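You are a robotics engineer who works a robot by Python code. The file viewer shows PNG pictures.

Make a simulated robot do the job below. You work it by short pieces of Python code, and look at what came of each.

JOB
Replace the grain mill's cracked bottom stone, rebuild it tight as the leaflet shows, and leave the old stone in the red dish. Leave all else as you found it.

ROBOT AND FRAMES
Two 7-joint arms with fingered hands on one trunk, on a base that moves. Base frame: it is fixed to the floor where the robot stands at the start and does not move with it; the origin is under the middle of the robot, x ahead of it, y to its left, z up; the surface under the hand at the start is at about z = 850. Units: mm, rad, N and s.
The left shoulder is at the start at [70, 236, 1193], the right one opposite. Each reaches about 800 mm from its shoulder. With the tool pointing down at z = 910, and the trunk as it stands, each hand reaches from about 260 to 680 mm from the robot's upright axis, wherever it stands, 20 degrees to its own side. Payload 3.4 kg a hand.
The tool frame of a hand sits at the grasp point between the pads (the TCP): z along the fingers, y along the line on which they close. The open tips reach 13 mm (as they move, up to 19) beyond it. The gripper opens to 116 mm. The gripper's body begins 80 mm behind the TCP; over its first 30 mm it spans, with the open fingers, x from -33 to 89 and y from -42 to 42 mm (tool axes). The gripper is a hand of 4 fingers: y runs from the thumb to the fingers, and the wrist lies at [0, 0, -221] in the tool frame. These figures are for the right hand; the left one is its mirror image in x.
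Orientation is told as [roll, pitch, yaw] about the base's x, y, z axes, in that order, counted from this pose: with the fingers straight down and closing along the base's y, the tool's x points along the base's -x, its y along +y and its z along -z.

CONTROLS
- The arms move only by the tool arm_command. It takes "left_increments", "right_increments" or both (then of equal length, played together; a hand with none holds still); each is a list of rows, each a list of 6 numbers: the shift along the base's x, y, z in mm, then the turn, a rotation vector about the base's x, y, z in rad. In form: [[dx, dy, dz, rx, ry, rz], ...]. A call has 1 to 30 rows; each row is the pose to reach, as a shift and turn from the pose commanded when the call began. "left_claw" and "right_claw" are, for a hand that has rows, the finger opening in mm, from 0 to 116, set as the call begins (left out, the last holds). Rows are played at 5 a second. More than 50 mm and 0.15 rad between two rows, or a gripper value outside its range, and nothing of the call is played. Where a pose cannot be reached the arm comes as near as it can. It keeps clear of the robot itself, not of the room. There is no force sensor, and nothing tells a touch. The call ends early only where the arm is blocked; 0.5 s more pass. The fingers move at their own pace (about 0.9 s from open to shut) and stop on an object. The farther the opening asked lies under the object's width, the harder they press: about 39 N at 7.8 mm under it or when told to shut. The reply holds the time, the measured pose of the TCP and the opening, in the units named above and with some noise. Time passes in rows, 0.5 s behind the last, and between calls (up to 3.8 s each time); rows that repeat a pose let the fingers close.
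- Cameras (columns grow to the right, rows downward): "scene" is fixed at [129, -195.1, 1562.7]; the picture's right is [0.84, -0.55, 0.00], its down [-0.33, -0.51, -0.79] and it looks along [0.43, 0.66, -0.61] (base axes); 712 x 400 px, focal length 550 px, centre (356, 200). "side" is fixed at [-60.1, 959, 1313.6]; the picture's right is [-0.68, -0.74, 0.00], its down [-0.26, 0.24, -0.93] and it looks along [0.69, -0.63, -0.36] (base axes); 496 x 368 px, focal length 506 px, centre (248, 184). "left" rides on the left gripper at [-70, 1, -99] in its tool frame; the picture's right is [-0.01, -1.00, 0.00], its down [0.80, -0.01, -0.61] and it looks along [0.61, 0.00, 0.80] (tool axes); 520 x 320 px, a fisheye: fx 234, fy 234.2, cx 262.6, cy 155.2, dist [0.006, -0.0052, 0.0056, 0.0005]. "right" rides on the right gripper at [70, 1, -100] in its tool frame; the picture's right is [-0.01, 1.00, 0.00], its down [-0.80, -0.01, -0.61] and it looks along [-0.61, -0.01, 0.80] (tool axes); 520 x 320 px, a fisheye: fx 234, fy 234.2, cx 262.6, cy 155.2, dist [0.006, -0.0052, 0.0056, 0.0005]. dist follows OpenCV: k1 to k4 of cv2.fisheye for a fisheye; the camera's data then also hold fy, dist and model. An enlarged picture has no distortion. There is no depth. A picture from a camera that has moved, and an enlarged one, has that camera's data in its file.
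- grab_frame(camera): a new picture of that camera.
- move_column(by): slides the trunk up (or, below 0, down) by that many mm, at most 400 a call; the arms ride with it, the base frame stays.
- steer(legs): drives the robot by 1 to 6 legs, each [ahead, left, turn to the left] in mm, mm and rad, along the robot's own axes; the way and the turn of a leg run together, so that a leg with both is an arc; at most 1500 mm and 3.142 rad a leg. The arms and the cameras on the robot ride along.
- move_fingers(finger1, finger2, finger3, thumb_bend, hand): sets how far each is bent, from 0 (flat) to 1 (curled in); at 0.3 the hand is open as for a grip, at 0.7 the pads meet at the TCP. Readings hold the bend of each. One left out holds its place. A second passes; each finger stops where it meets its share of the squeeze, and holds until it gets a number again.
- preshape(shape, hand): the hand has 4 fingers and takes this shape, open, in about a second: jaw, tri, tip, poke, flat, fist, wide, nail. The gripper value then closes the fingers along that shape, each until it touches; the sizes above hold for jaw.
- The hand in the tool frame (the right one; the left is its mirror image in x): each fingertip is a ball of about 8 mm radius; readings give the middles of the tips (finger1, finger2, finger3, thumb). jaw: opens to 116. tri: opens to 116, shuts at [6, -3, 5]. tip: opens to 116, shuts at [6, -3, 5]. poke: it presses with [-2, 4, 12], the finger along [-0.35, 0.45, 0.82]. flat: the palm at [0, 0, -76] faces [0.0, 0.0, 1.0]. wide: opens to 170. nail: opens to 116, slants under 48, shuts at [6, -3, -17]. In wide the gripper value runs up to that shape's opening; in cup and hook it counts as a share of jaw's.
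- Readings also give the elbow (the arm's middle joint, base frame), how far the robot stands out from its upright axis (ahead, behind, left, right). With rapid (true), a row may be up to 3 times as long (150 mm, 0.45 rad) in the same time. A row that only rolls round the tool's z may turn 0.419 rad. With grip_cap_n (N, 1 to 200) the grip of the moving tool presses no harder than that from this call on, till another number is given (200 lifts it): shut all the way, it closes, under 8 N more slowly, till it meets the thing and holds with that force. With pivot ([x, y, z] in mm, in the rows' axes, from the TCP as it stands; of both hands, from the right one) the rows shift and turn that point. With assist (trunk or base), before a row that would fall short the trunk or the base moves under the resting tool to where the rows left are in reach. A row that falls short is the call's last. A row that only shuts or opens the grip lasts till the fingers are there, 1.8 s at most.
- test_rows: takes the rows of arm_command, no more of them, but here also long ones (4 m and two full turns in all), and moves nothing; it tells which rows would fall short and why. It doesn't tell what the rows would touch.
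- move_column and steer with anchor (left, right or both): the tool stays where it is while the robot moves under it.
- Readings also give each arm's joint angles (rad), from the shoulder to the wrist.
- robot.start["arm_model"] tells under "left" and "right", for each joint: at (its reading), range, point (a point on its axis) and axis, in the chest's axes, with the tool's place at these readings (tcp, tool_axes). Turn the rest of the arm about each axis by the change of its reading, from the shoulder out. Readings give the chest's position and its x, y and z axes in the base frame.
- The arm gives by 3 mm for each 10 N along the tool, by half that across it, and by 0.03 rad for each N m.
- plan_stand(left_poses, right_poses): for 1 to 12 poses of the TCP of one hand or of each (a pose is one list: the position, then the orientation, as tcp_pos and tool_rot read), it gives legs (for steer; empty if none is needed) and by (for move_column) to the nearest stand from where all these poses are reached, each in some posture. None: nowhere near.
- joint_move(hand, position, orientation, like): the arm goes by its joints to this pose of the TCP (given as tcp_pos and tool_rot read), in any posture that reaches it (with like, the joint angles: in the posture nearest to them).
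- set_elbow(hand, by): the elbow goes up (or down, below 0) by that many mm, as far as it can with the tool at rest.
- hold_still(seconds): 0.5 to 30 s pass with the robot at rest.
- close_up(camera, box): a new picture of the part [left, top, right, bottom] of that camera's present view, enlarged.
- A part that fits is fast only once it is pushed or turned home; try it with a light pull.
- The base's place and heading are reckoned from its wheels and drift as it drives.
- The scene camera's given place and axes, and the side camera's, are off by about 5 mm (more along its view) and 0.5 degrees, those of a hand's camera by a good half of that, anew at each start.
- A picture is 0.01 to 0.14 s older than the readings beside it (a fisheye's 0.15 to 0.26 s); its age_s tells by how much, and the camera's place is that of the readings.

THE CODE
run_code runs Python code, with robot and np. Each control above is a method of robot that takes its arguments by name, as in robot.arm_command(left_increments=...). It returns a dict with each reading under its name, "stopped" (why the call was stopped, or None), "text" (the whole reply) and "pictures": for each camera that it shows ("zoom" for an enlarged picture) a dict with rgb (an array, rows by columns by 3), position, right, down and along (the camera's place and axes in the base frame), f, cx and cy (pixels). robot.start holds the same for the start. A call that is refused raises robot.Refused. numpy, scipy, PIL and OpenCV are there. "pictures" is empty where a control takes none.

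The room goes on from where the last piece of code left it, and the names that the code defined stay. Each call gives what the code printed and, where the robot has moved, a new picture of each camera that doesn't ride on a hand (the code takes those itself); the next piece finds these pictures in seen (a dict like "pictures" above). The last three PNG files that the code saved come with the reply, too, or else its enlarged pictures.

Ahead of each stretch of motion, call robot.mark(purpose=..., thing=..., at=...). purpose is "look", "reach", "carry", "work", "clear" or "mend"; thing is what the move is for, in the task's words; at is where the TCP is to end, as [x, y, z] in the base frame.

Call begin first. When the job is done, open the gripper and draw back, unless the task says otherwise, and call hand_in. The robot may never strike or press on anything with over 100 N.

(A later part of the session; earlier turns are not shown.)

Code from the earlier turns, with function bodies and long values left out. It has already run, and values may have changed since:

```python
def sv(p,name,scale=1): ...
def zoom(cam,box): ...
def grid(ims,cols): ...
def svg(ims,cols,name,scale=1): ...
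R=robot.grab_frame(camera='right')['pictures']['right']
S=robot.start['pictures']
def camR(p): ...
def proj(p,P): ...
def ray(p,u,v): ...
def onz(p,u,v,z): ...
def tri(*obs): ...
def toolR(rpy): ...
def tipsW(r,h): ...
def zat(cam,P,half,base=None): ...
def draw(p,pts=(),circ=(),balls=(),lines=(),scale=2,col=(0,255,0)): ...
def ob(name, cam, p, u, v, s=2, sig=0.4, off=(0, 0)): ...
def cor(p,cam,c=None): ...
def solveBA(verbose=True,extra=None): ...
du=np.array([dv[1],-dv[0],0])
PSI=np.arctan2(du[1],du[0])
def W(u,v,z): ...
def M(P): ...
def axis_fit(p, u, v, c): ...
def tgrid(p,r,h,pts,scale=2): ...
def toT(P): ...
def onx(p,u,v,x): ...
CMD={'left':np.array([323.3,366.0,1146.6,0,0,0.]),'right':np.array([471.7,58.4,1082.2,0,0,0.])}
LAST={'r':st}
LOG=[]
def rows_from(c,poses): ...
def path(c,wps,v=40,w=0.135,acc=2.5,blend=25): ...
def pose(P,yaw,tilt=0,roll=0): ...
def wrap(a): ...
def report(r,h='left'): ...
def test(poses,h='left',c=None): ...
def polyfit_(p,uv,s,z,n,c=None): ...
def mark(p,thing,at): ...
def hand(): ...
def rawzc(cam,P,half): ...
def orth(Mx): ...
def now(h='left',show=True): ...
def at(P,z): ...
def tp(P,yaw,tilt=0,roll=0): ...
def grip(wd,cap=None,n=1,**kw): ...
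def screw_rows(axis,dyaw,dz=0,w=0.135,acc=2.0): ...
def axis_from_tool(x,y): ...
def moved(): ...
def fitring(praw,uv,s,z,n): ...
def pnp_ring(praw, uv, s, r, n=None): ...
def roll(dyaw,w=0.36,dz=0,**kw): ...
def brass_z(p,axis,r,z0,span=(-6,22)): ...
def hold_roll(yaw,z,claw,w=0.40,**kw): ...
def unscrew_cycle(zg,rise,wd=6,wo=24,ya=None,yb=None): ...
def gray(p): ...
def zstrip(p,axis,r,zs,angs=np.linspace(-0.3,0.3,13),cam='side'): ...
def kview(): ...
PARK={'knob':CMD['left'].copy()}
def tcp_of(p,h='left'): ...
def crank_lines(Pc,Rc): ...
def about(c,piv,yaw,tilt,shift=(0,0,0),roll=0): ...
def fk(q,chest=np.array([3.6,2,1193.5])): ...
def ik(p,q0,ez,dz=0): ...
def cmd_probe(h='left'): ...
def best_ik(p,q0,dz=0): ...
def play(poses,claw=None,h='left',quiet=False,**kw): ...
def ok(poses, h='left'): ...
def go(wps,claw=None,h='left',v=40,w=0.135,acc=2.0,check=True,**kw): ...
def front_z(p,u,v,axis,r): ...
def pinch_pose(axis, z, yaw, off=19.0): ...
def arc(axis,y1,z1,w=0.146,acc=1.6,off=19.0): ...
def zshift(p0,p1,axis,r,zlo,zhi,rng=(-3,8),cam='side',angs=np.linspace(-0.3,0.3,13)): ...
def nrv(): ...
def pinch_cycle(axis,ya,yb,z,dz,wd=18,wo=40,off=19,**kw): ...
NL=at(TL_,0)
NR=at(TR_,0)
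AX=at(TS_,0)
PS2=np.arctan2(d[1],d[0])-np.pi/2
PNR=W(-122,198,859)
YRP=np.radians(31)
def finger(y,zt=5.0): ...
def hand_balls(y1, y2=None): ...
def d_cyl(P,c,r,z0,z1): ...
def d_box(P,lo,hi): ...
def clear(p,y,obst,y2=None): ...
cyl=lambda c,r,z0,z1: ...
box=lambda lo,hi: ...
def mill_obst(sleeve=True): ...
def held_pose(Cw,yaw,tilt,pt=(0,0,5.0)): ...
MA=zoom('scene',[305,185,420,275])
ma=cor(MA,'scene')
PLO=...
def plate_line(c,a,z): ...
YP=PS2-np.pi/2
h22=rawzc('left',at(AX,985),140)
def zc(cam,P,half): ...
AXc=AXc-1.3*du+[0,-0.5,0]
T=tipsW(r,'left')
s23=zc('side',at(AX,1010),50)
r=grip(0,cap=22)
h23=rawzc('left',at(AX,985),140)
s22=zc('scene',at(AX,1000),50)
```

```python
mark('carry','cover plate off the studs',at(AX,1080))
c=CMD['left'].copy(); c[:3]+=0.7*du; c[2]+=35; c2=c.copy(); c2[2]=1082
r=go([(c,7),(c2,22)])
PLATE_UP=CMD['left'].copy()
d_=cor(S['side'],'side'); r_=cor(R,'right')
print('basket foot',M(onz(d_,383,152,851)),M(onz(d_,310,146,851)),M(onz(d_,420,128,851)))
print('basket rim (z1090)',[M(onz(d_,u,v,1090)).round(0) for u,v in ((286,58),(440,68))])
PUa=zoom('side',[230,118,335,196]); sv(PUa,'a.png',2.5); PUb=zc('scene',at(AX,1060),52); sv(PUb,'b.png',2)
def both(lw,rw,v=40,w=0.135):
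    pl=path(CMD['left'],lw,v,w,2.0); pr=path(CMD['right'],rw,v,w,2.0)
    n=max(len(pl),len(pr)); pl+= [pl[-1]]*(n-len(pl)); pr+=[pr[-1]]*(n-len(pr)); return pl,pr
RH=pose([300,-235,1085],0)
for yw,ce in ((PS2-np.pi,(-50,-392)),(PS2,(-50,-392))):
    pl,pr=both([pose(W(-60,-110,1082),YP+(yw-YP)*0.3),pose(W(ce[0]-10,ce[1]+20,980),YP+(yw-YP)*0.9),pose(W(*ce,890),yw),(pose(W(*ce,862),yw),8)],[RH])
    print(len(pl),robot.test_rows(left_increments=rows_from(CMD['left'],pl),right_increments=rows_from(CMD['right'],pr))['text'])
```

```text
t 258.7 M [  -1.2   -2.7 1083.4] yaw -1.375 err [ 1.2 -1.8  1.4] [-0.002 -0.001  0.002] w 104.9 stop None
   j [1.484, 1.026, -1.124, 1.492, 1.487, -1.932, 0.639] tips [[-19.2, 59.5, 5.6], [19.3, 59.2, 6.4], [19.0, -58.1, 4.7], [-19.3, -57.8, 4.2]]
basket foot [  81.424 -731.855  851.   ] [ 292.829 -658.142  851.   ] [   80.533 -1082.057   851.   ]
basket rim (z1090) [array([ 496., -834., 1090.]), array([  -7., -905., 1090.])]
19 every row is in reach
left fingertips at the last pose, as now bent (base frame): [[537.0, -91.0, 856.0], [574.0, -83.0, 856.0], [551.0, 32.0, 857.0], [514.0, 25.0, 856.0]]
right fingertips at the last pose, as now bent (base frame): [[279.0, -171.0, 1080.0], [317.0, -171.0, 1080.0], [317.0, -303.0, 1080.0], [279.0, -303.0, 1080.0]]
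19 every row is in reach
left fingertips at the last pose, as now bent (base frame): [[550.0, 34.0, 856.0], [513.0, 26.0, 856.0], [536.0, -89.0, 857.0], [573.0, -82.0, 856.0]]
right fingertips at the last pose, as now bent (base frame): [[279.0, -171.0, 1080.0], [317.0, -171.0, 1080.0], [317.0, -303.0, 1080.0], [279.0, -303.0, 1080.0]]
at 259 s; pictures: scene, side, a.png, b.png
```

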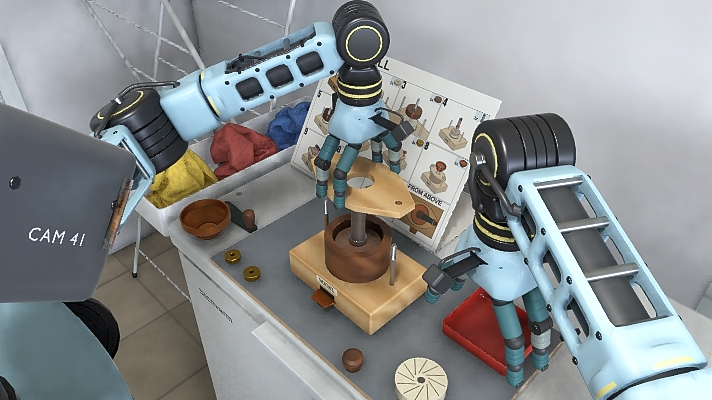

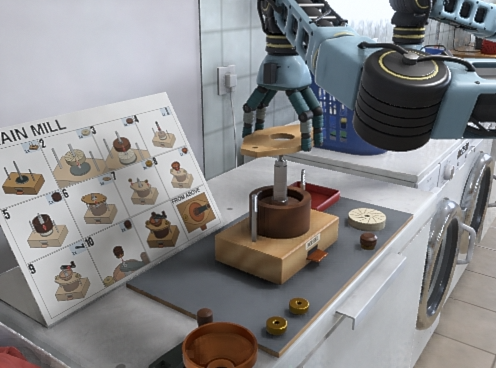

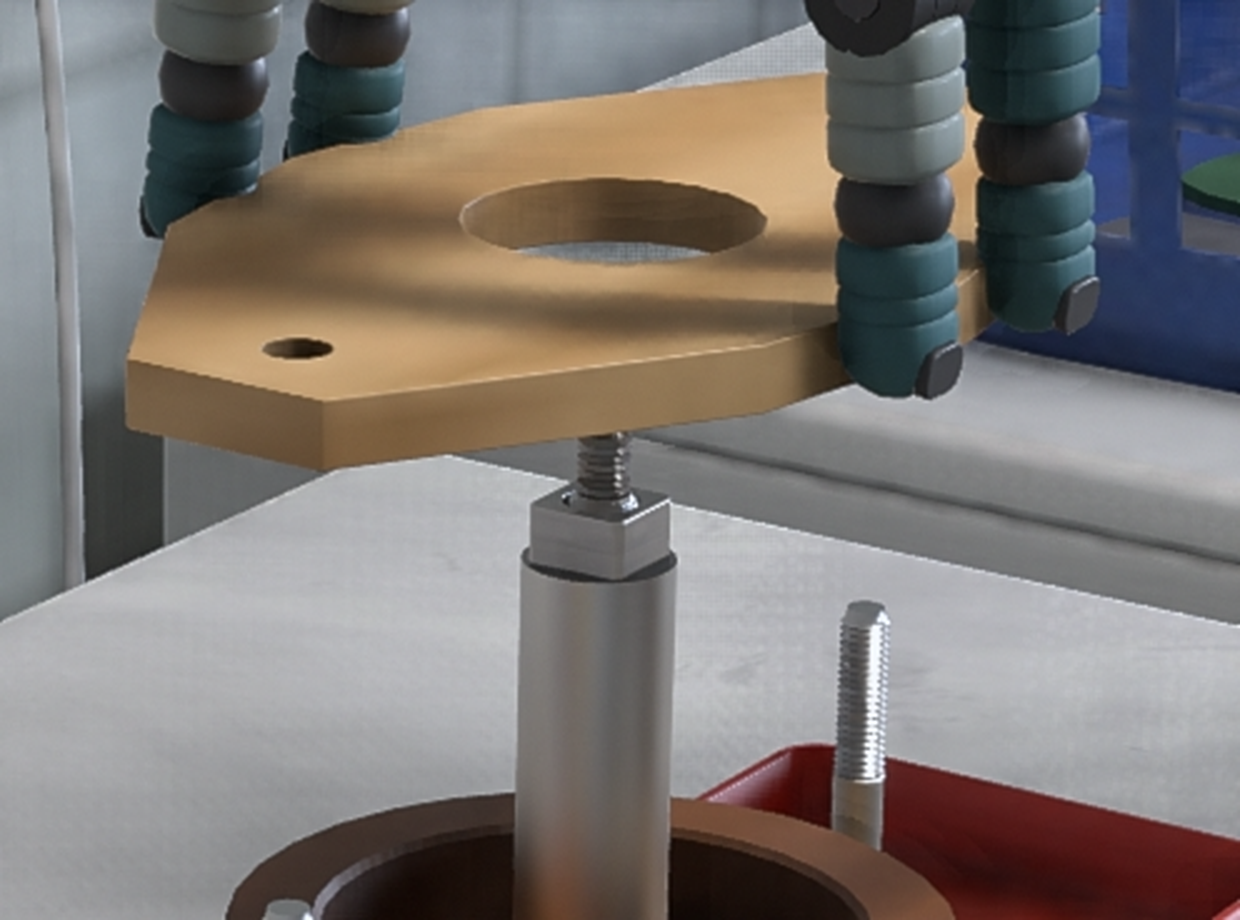

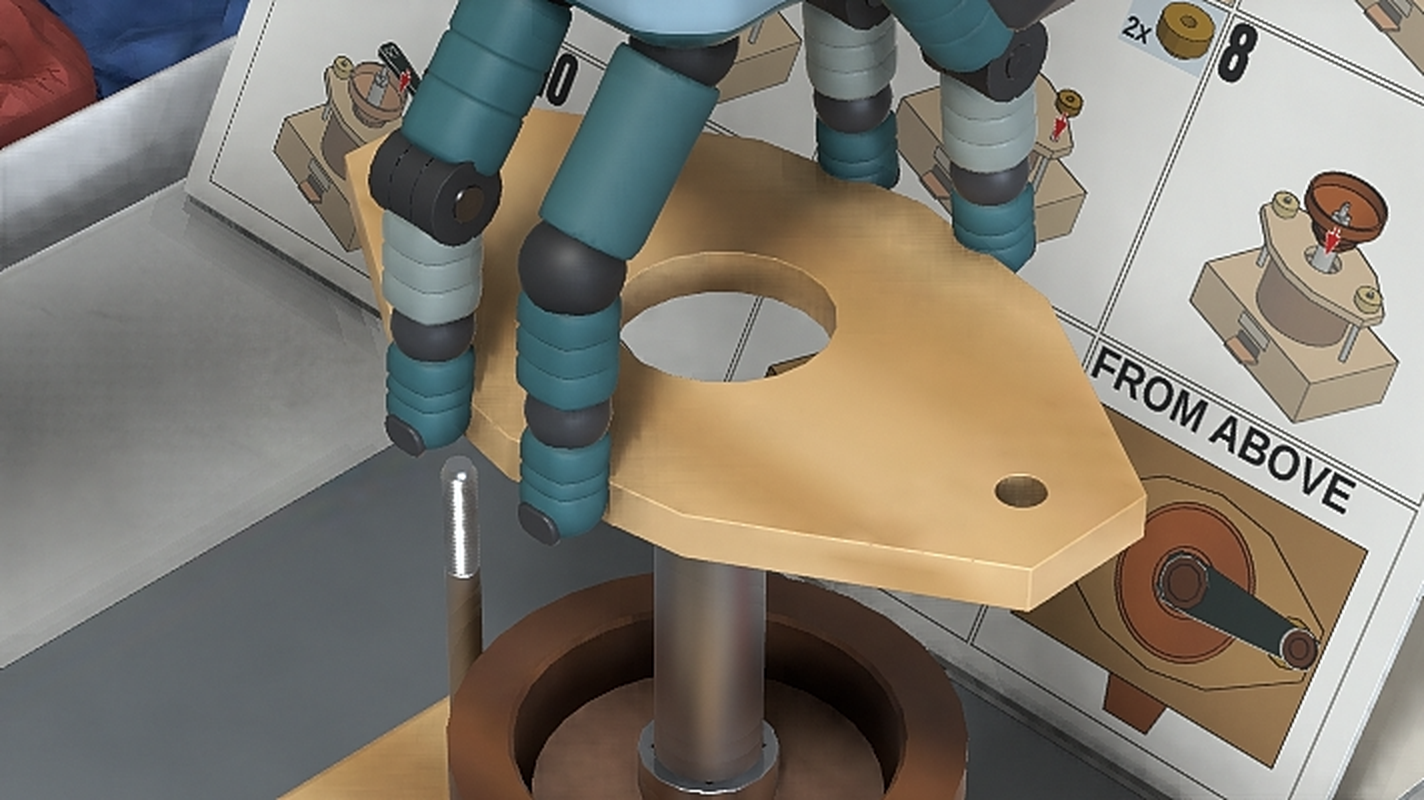

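```python
pa=cor(PUa,'side')
P,e=tri((pa,325/2.5,401/2.5),(PUb,346/2,157/2)); print('plA',M(P),e,'below TCP',CMD['left'][2]-P[2]+10)
P,e=tri((pa,614/2.5,221/2.5),(PUb,726/2,316/2)); print('centre',M(P),e,M(CMD['left'][:3]))
print('thick',front_z(pa,325/2.5,470/2.5,at(tri((pa,325/2.5,401/2.5),(PUb,346/2,157/2))[0],0),2.0))
def play2(pl,pr,**kw):
    r=robot.arm_command(left_increments=rows_from(CMD['left'],pl),right_increments=rows_from(CMD['right'],pr),**kw)
    CMD['left']=pl[-1].copy(); CMD['right']=pr[-1].copy(); LAST['r']=r; LOG.append((CMD['left'].copy(),'left',{k:v for k,v in r.items() if k!='pictures'}))
    report(r); report(r,'right')
    if r['stopped'] or 'short by' in r['text']: print(r['text']); raise RuntimeError('stopped')
    return r
YE=PS2-np.pi; PE=W(-45,-394,851)
mark('carry','cover plate to a free place on the washer',at(PE,864))
pl,pr=both([pose(W(-40,-90,1084),YP-0.4),pose(W(-55,-300,1030),YE+0.2),pose(at(PE,950),YE),pose(at(PE,892),YE),(pose(at(PE,871),YE),8)],[RH])
t=robot.test_rows(left_increments=rows_from(CMD['left'],pl),right_increments=rows_from(CMD['right'],pr))['text']; print(len(pl),t)
assert 'every row' in t
r=play2(pl,pr)
sv(zc('side',at(PE,865),30),'a.png',2.5); sv(hand(),'b.png',2.5)
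```

```text
plA [ -15.792   91.412 1080.   ] [0. 0.] below TCP 12.0
centre [  -1.317   -3.373 1080.3  ] [0.2 0.2] [  -1.947   -0.705 1082.   ]
thick 1071.2
20 every row is in reach
left fingertips at the last pose, as now bent (base frame): [[542.0, -92.0, 865.0], [579.0, -84.0, 865.0], [556.0, 31.0, 866.0], [519.0, 24.0, 865.0]]
right fingertips at the last pose, as now bent (base frame): [[279.0, -171.0, 1080.0], [317.0, -171.0, 1080.0], [317.0, -303.0, 1080.0], [279.0, -303.0, 1080.0]]
t 264.3 M [ -46.4 -394.3  868.7] yaw -2.945 err [-1.3 -0.6 -2.3] [-0.004 -0.001 -0.003] w 104.7 stop None
   j [1.29, -0.086, -1.478, 0.78, 1.292, -1.447, -0.506] tips [[-18.5, 59.6, 5.6], [19.2, 59.4, 5.2], [19.3, -57.1, 6.1], [-19.3, -57.8, 4.2]]
t 264.3 M [-334.3 -544.1 1084.3] yaw 0.000 err [-0.9 -1.8 -0.7] [ 0.001  0.001 -0.   ] w 115.9 stop None
   j [1.794, 1.339, -1.377, 2.466, -1.213, 1.784, 2.742] tips [[18.6, 66.4, 4.4], [-18.6, 65.7, 4.7], [-18.8, -65.4, 4.5], [19.3, -66.0, 5.6]]
at 264 s; pictures: scene, side, a.png, b.png
```

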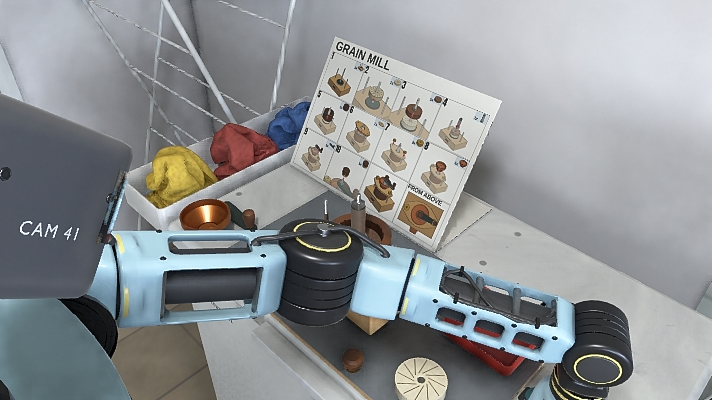

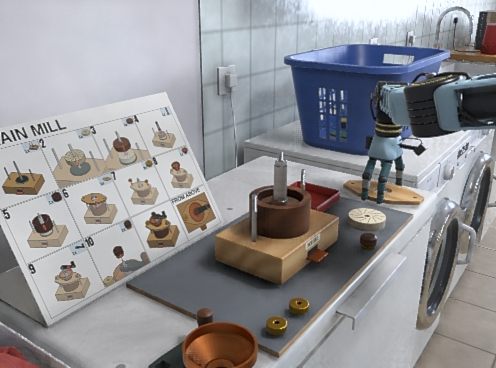

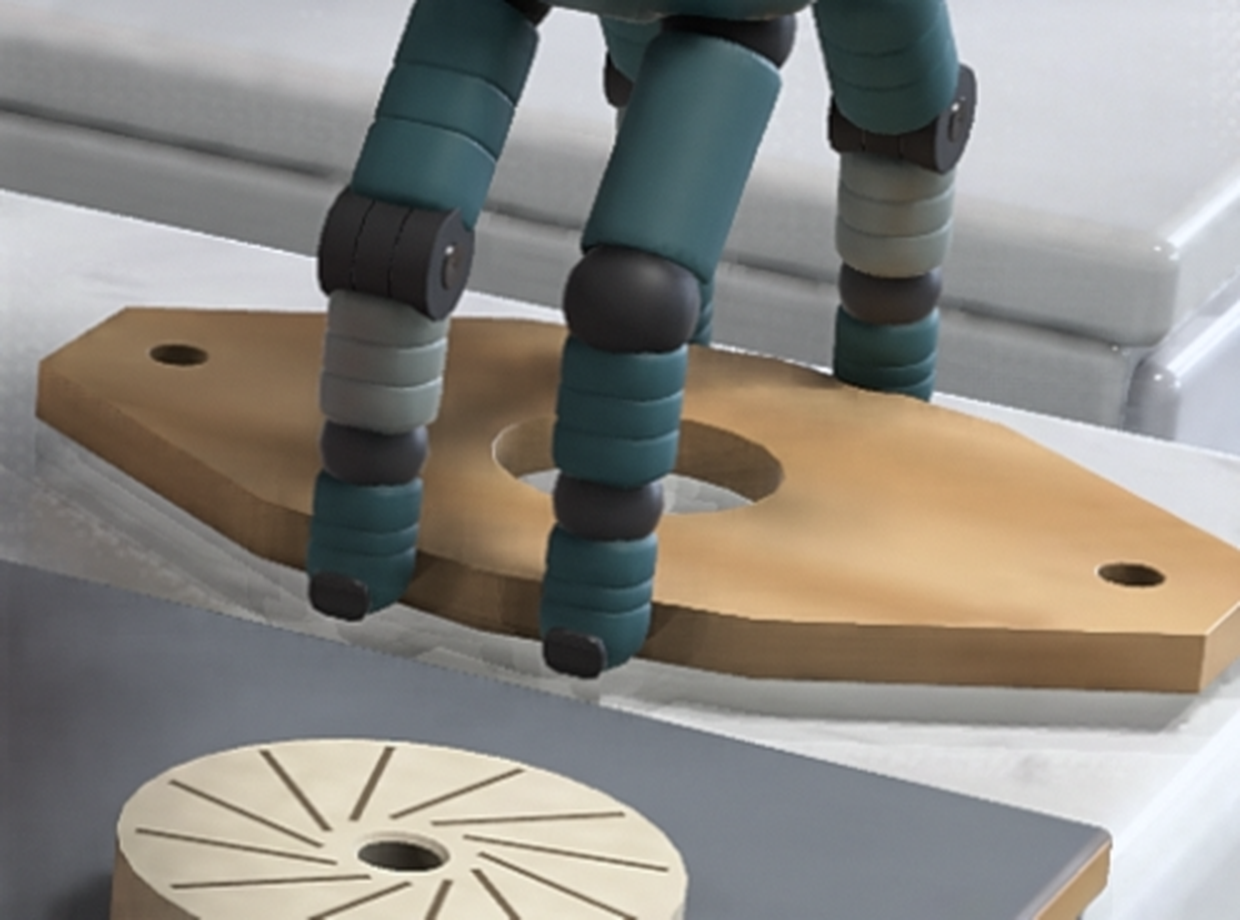

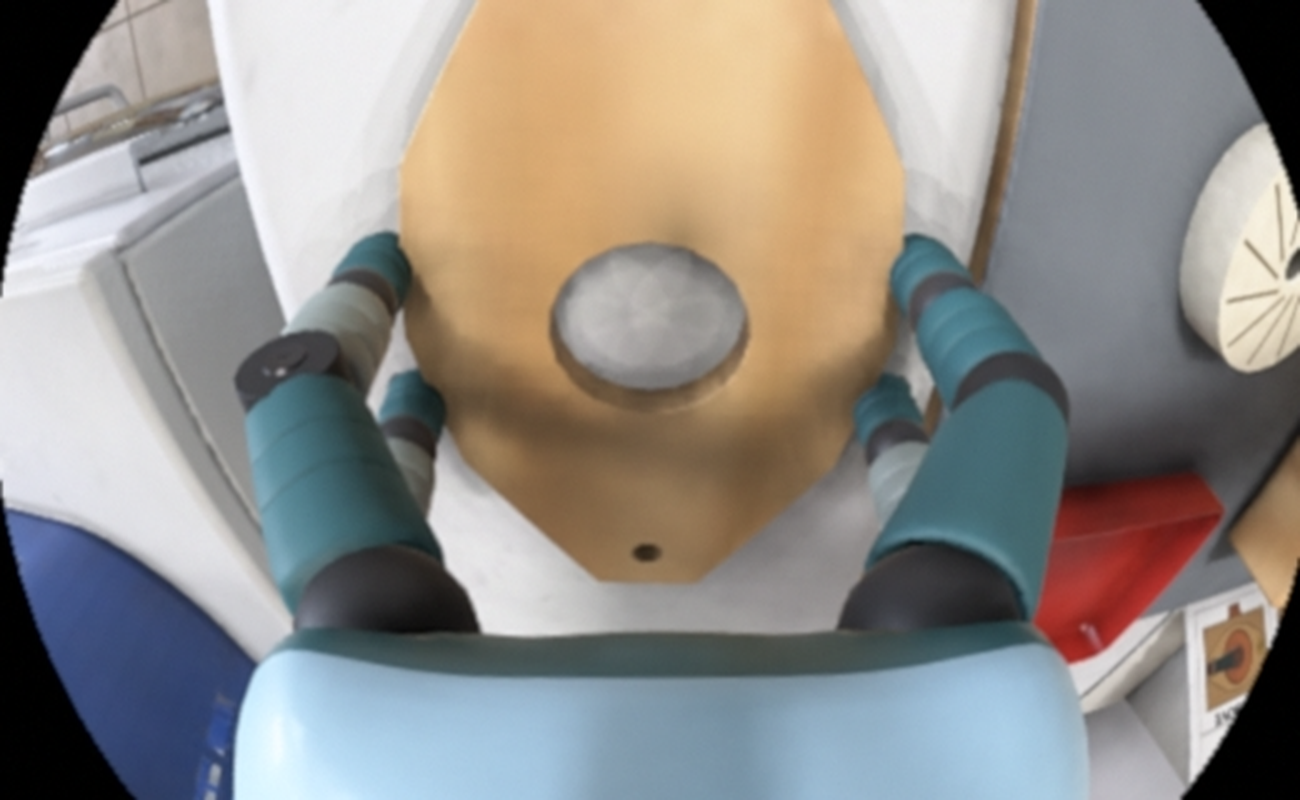

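```python
r=go([pose(at(PE,864.8),YE)],v=4)
PARK['plate']=CMD['left'].copy()
sv(zc('side',at(PE,865),30),'a.png',2)
mark('clear','let go of the cover plate',at(PE,920))
r=play([CMD['left']],claw=116,quiet=True)
TC=np.radians(30); YCS=PS2-np.pi/2
def cas_pose(c,z,yaw=YCS): return held_pose(at(c,z),yaw,TC)
def path_clear(poses,y,obst,y2=None):
    best={}
    for p in poses:
        for d,n,t in clear(p,y,obst,y2):
            if n not in best or d<best[n][0]: best[n]=(d,t)
    return sorted((v[0],k,v[1]) for k,v in best.items())
AXc=AX+[0.3,0.8,0]
wp=[pose(at(PE,915),YE),pose(W(-50,-250,1040),-2.2,0.2),cas_pose(W(-8,-70,0),1095,YCS-0.15),cas_pose(AXc,1088),cas_pose(AXc,1040),(cas_pose(AXc,985),20)]
pp=path(CMD['left'],wp,v=10,w=0.04)
print(path_clear(pp,66,mill_obst()+[('casing',cyl(AX,55,914,972),None),('dish',box([5,-292,859],[126,-166,881]),None)]))
print(ok(path(CMD['left'],wp)))
```

```text
t 265.7 M [ -45.7 -395.4  864.1] yaw -2.945 err [-0.4 -1.6 -0.7] [-0.004 -0.001 -0.003] w 104.7 stop None
   j [1.281, -0.091, -1.48, 0.766, 1.288, -1.438, -0.513] tips [[-18.5, 59.6, 5.6], [19.2, 59.4, 5.2], [19.3, -57.1, 6.1], [-19.3, -57.8, 4.2]]
[(5.2, 'casing', 'tip'), (22.7, 'sleeve', 'prox'), (23.1, 'spindle', 'palm'), (39.0, 'dish', 'tip'), (43.0, 'studL', 'prox'), (53.5, 'base', 'tip'), (78.1, 'studR', 'tip')]
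True
at 267 s; pictures: scene, side, a.png
```

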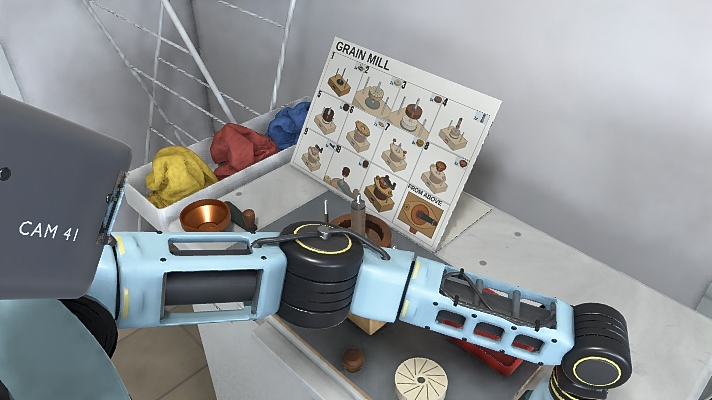

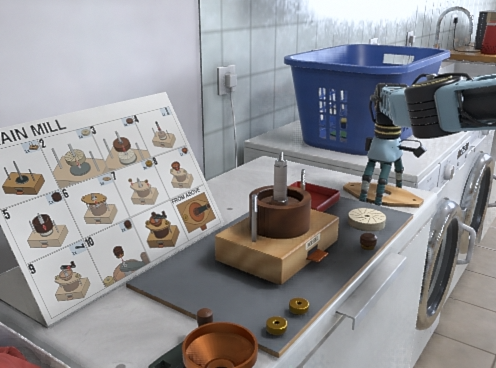

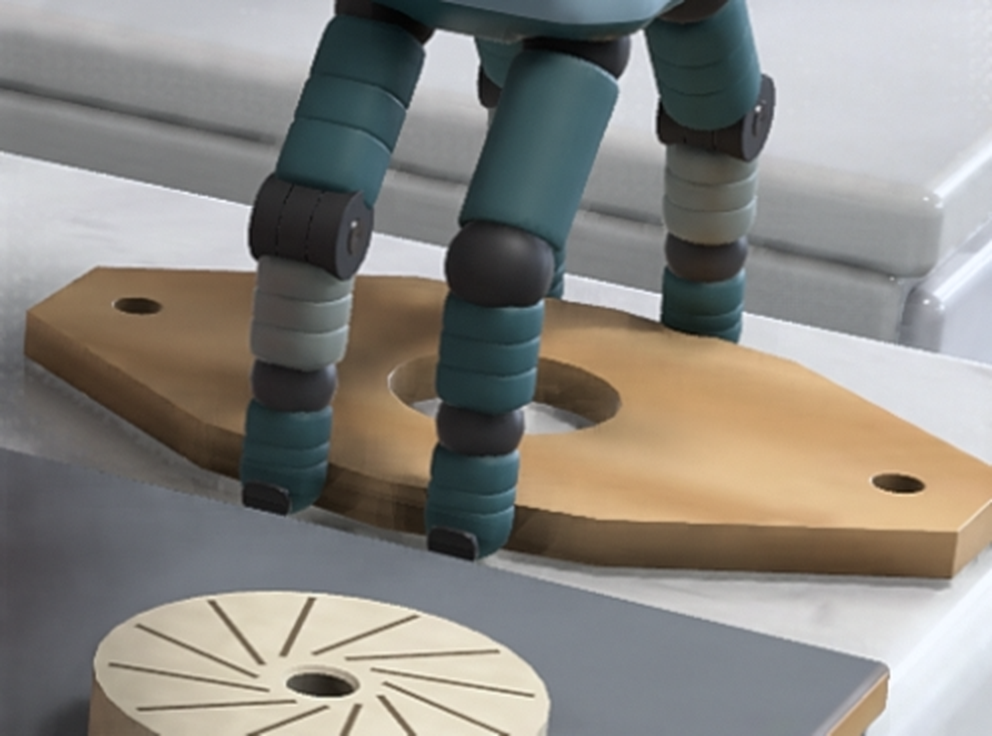

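```python
mark('reach','casing ring',cas_pose(AXc,957))
r=go(wp); now()
cc=[(at(AX,972),55),(at(AX,972),43),(at(AX,914),55)]
h24=rawzc('left',at(AX,972),140); sv({'rgb':draw(cor(h24,'left'),circ=cc[:2],pts=[at(AX,1053.8)],scale=2.5)},'a.png')
T=tipsW(r,'left'); print([M(t).round(1) for t in T])
s24=zc('scene',at(AX,975),55); sv({'rgb':draw(s24,circ=cc,balls=[(t,8) for t in T],scale=2)},'b.png')
s25=zc('side',at(AX,990),55); sv({'rgb':draw(s25,circ=cc,balls=[(t,8) for t in T],scale=2.5)},'c.png')
```

```text
t 272.2 M [ -1.8   2.9 989.4] yaw -1.375 err [-0.2  0.6  0.1] [ 0.001 -0.004  0.   ] w 114.9 stop None
   j [1.021, 1.216, -0.929, 1.407, 1.864, -1.485, 0.316] tips [[-19.0, 66.2, 3.8], [19.0, 65.9, 4.4], [18.8, -65.6, 4.0], [-19.0, -66.0, 4.5]]
now M [ -1.8   3.  989.9] err [-0.2  0.7  0.6] [ 0.002 -0.004 -0.001]
[array([ 64. , -16.7, 995.9]), array([ 64.4,  15.9, 976.4]), array([-67.1,  18.4, 976.3]), array([-68.2, -14.6, 994.7])]
at 272 s; pictures: scene, side, a.png, b.png, c.png
```

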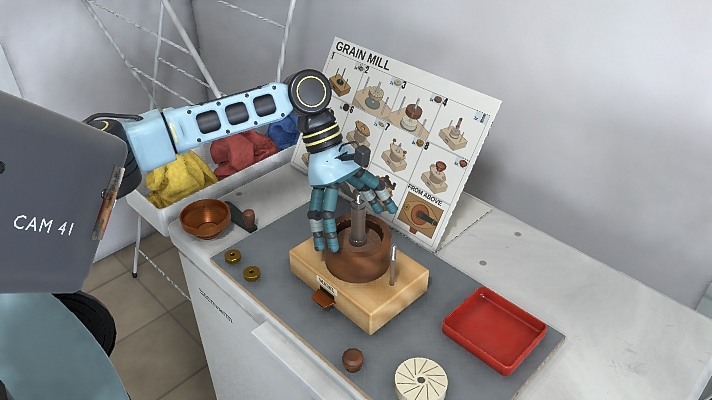

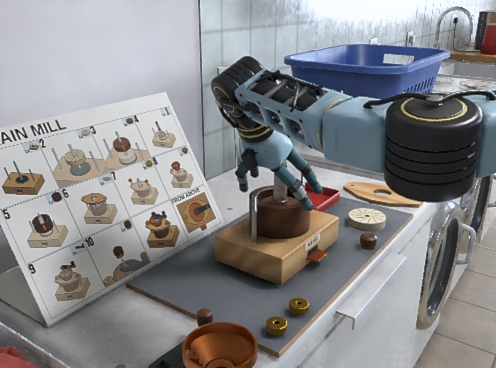

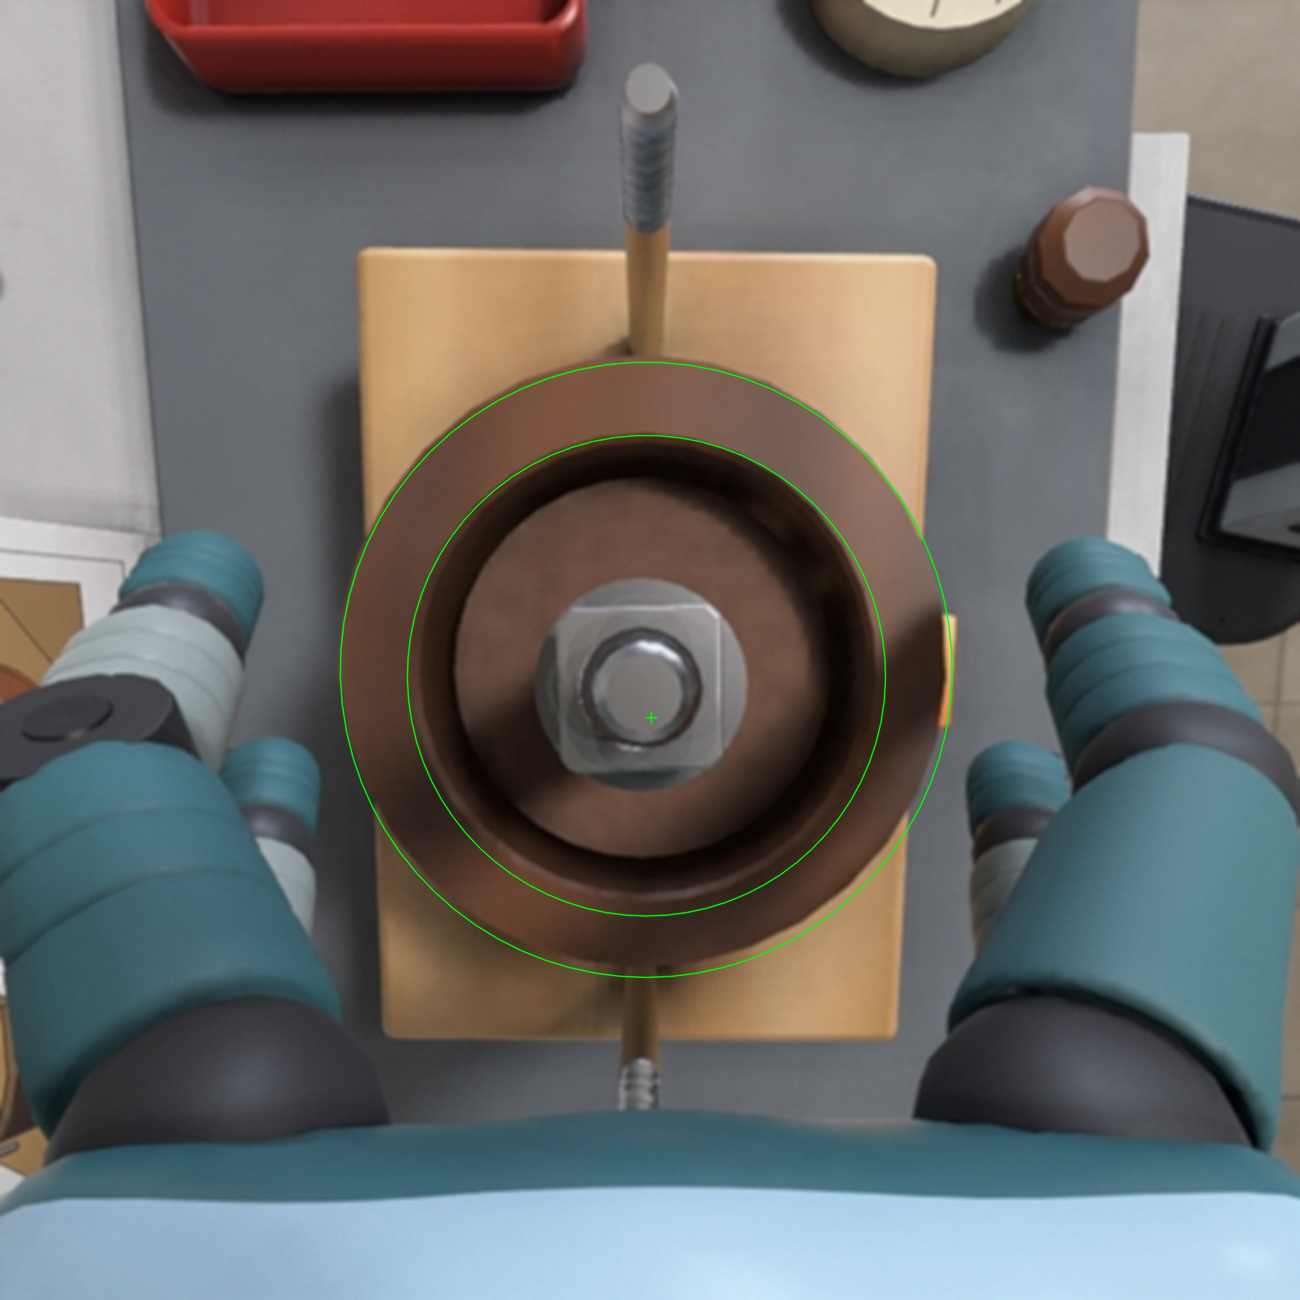

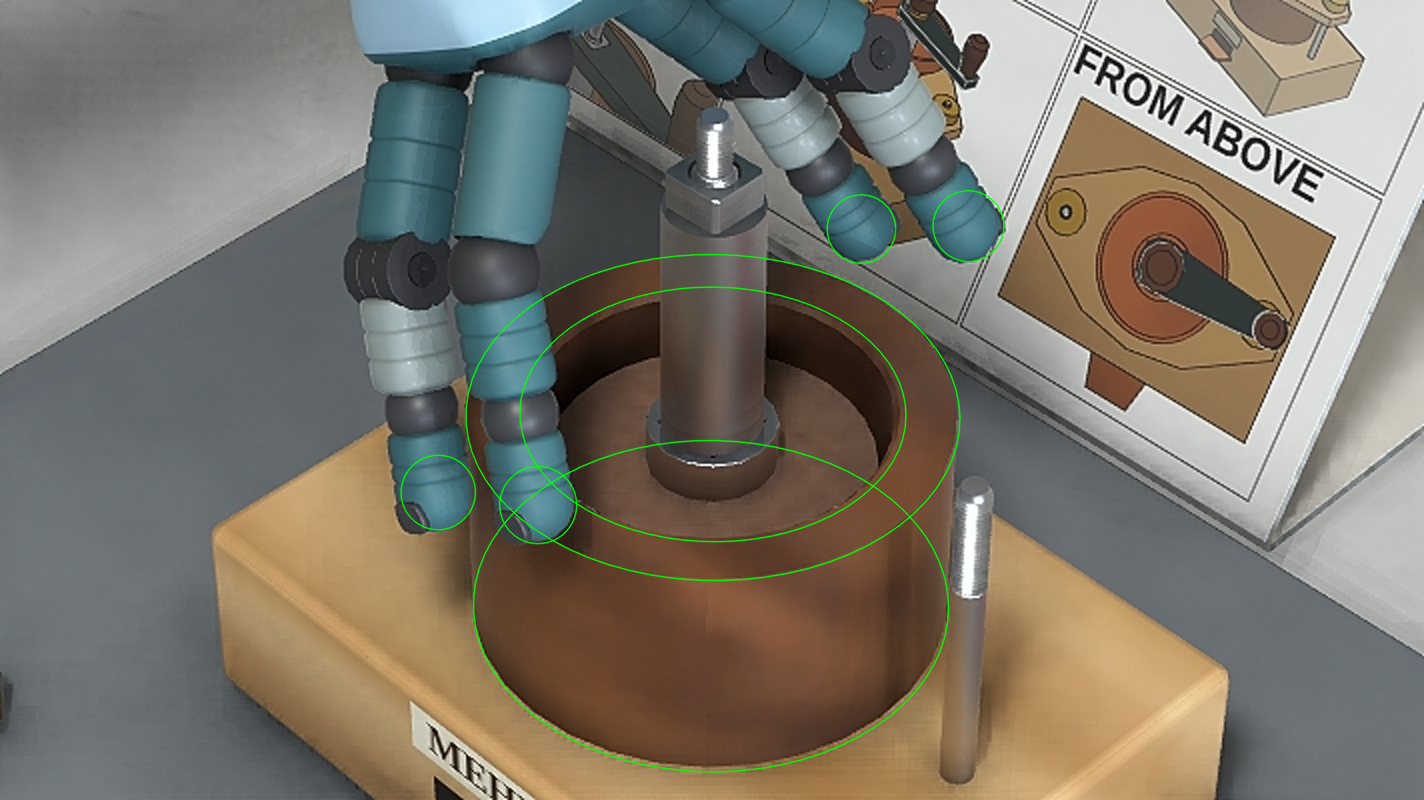

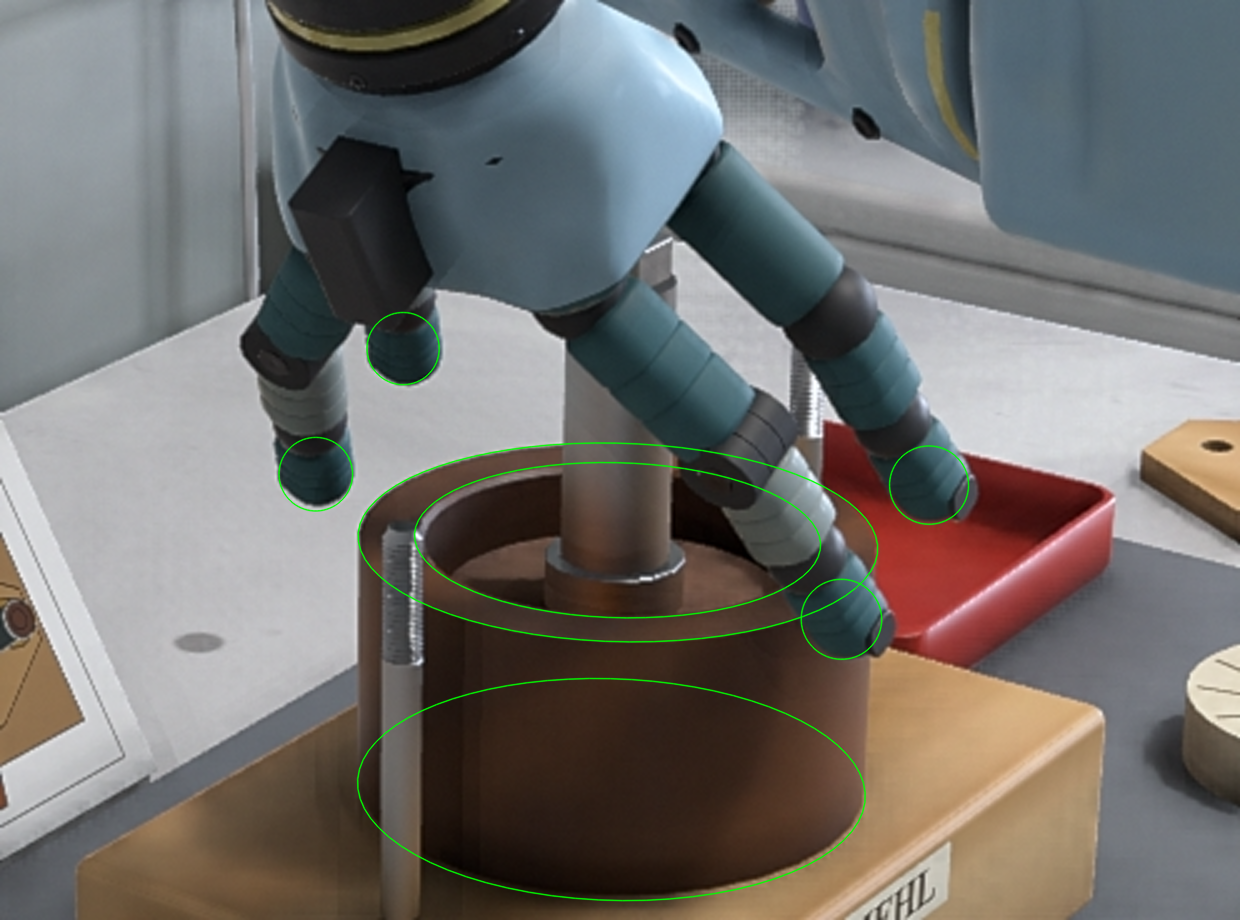

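```python
AXc=AX+[0.3,-0.6,0]
r=go([cas_pose(AXc,956.5)],v=10)
h25=rawzc('left',at(AX,972),140)
r=grip(0,cap=28)
CAS_GRIP=CMD['left'].copy()
mark('carry','casing ring off the mill',cas_pose(AXc,1112))
r=go([cas_pose(AXc,972)],v=5)
sv(zc('scene',at(AX,965),55),'b.png',2); sv(zc('side',at(AX,975),55),'c.png',2.5)
svg([h25['rgb'],rawzc('left',at(AX,985),140)['rgb']],2,'a.png',1.5)
```

```text
t 273.8 M [ -2.8   1.4 960.1] yaw -1.375 err [-0.9  0.3 -0.7] [ 0.001 -0.004  0.   ] w 114.9 stop None
   j [0.995, 1.216, -0.99, 1.401, 1.876, -1.407, 0.278] tips [[-19.0, 66.2, 3.8], [19.0, 65.9, 4.4], [18.8, -65.6, 4.0], [-19.0, -66.0, 4.5]]
t 275.1 M [ -2.5   0.5 961.5] yaw -1.375 err [-0.4 -0.5  0.7] [ 0.004 -0.006 -0.   ] w 100.5 stop None
   j [0.995, 1.218, -0.988, 1.401, 1.876, -1.408, 0.279] tips [[-18.4, 58.9, 4.8], [18.7, 58.4, 5.0], [19.1, -56.1, 5.8], [-18.8, -56.3, 5.1]]
t 276.6 M [ -4.    0.9 976.1] yaw -1.375 err [-1.9 -0.4 -0.2] [ 0.002 -0.003 -0.003] w 99.0 stop None
   j [1.018, 1.223, -0.974, 1.414, 1.876, -1.44, 0.302] tips [[-18.4, 58.9, 4.8], [18.7, 58.4, 5.0], [19.3, -54.7, 6.3], [-19.0, -54.8, 4.9]]
at 277 s; pictures: scene, side, b.png, c.png, a.png
```

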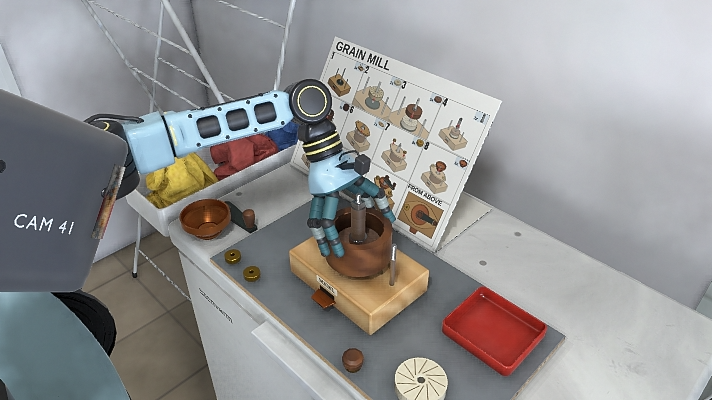

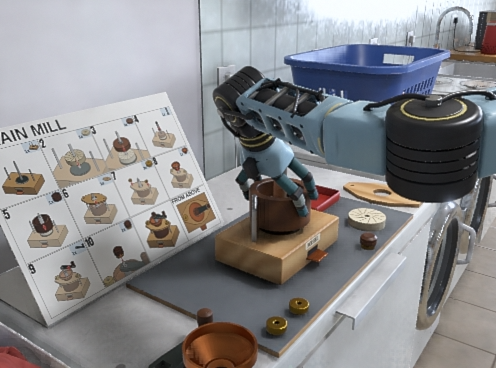

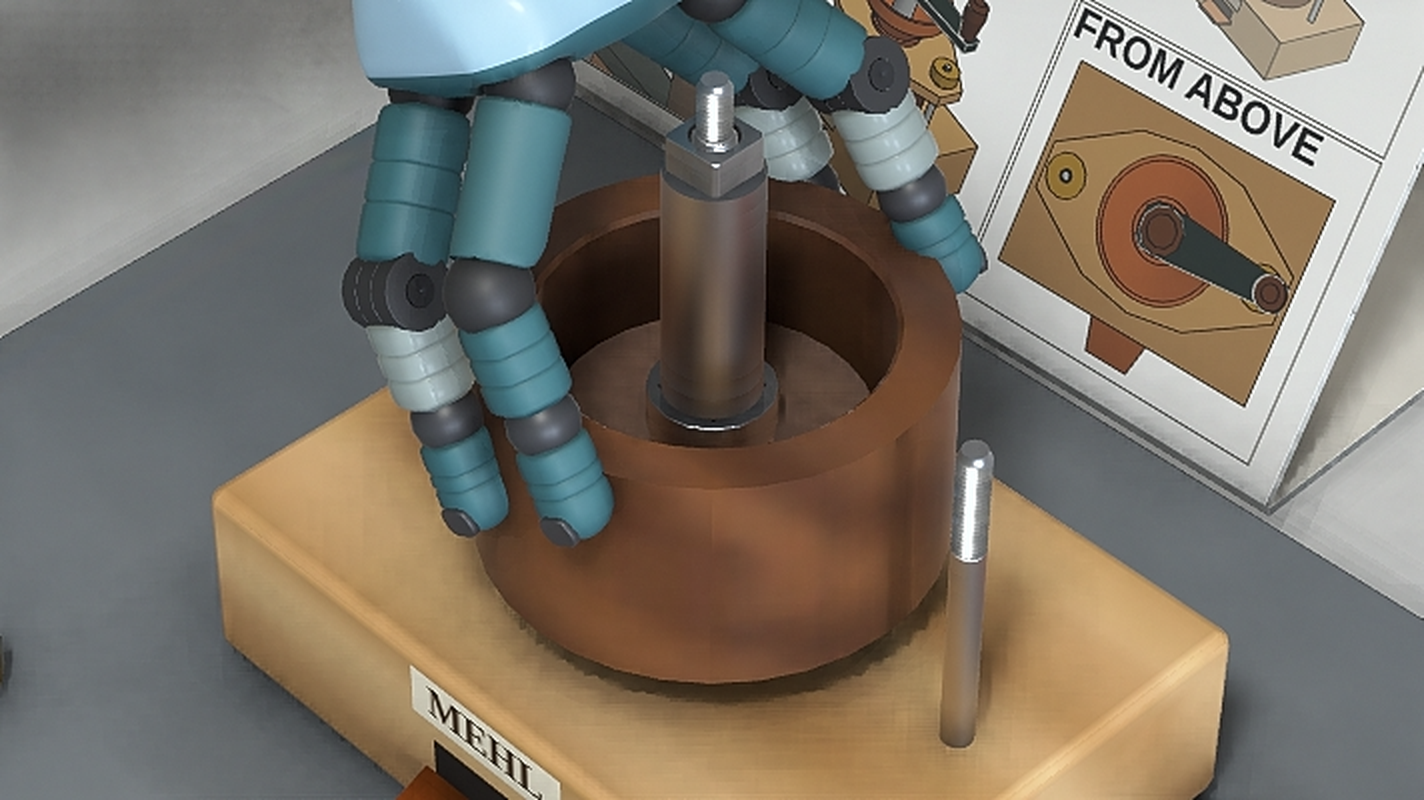

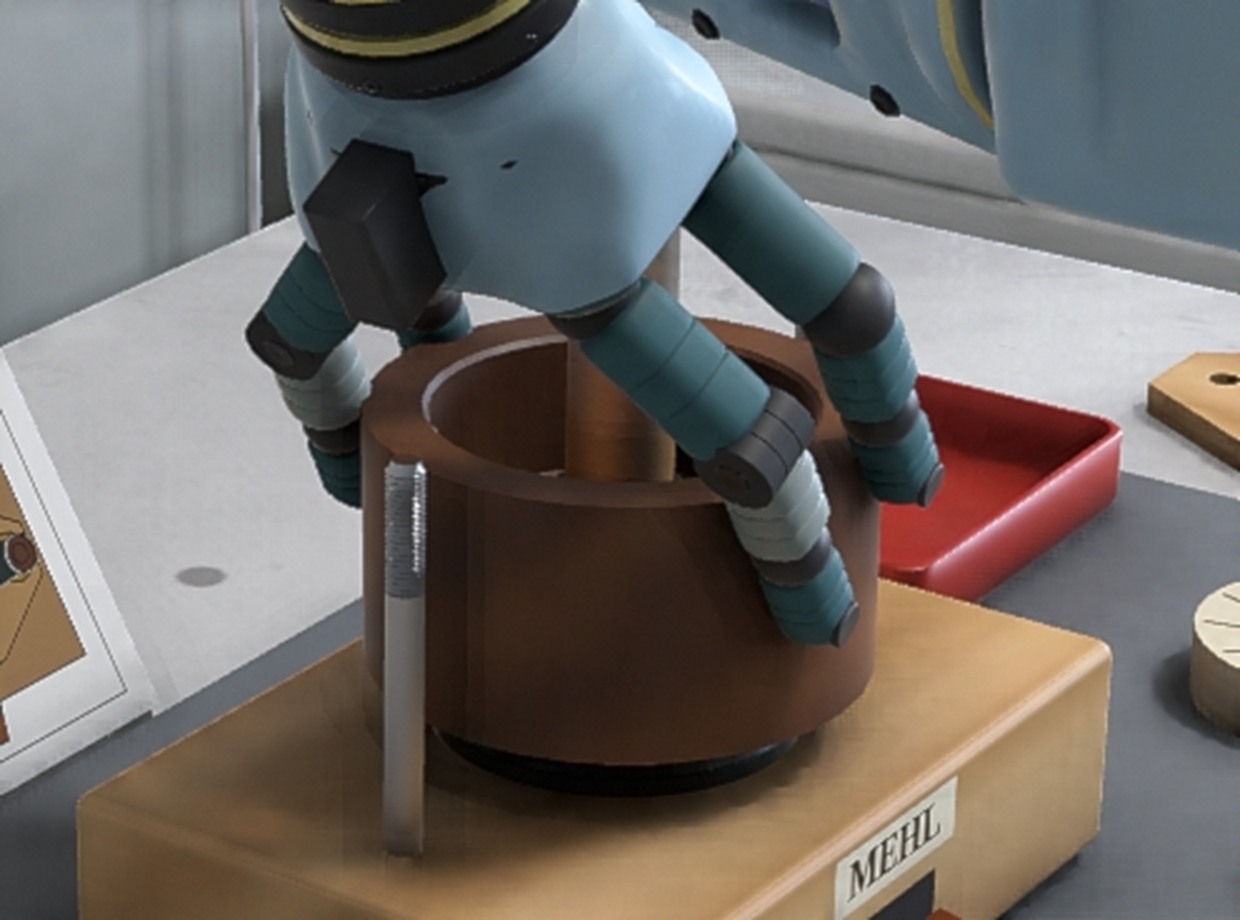

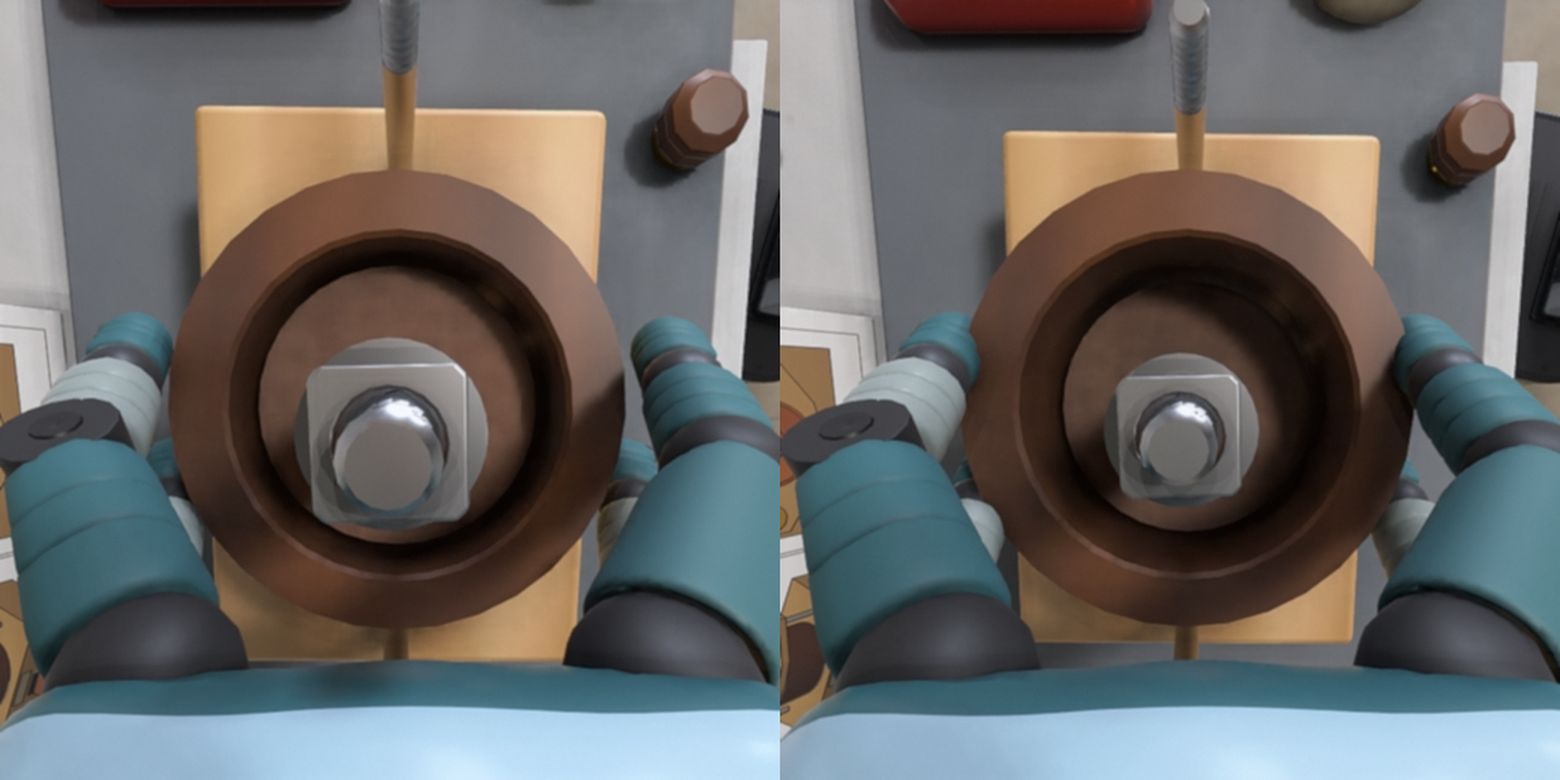

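```python
PCS=W(66,181,859); YCP=PSI
mark('carry','casing ring to a free place on the mat',cas_pose(PCS,902,YCP))
wp=[(cas_pose(AXc,1005),14),(cas_pose(AXc,1122),28),cas_pose(W(20,85,0),1118,YCS+0.6),cas_pose(W(62,178,0),1075,YCP-0.25),cas_pose(PCS,1000,YCP),cas_pose(PCS,925,YCP),(cas_pose(PCS,902.3,YCP),7)]
pp=path(CMD['left'],wp,v=10,w=0.04,acc=6)
cen=np.array([p[:3]+toolR(p[3:])@[0,0,5] for p in pp])
def ring_clear(cen,r_in,r_out,dz0,dz1,posts):
    out=[]
    for n,c,rp,zt in posts:
        best=99
        for q in cen:
            dd=np.linalg.norm(q[:2]-c[:2]); h=max(0,q[2]+dz0-zt); lat=max(r_in-dd-rp,dd-r_out-rp)
            best=min(best,np.hypot(max(lat,0),h) if h>0 else lat)
        out.append((n,round(best,1)))
    return out
print(ring_clear(cen,41,55,-42.5,15.5,[('spindle',AX,4,1054),('studL',NL,4,1000),('sleeve',AX,11.5,1039)]))
print(path_clear(pp[len(pp)//2:],66,mill_obst()+[('handle',cyl(W(-39,256,0),12,851,900),None)]))
r=go(wp)
PARK['casing']=CMD['left'].copy()
sv(zc('side',at(PCS,885),50),'c.png',2.5); sv(zc('scene',at(AX,965),60),'b.png',2)
```

```text
[('spindle', np.float64(22.8)), ('studL', np.float64(19.6)), ('sleeve', np.float64(28.8))]
[(7.0, 'base', 'tip'), (41.7, 'studL', 'prox'), (54.2, 'handle', 'prox'), (73.8, 'spindle', 'tip'), (80.3, 'sleeve', 'tip'), (168.2, 'studR', 'tip')]
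t 282.3 M [ 61.7 180.4 906.6] yaw 0.215 err [-1.6 -1.  -0. ] [ 0.003  0.009 -0.   ] w 98.4 stop None
   j [0.955, 1.426, -1.204, 1.436, 1.367, -0.817, 1.862] tips [[-18.4, 58.9, 4.8], [18.7, 58.4, 5.0], [19.3, -54.7, 6.3], [-19.0, -54.8, 4.9]]
at 282 s; pictures: scene, side, c.png, b.png
```

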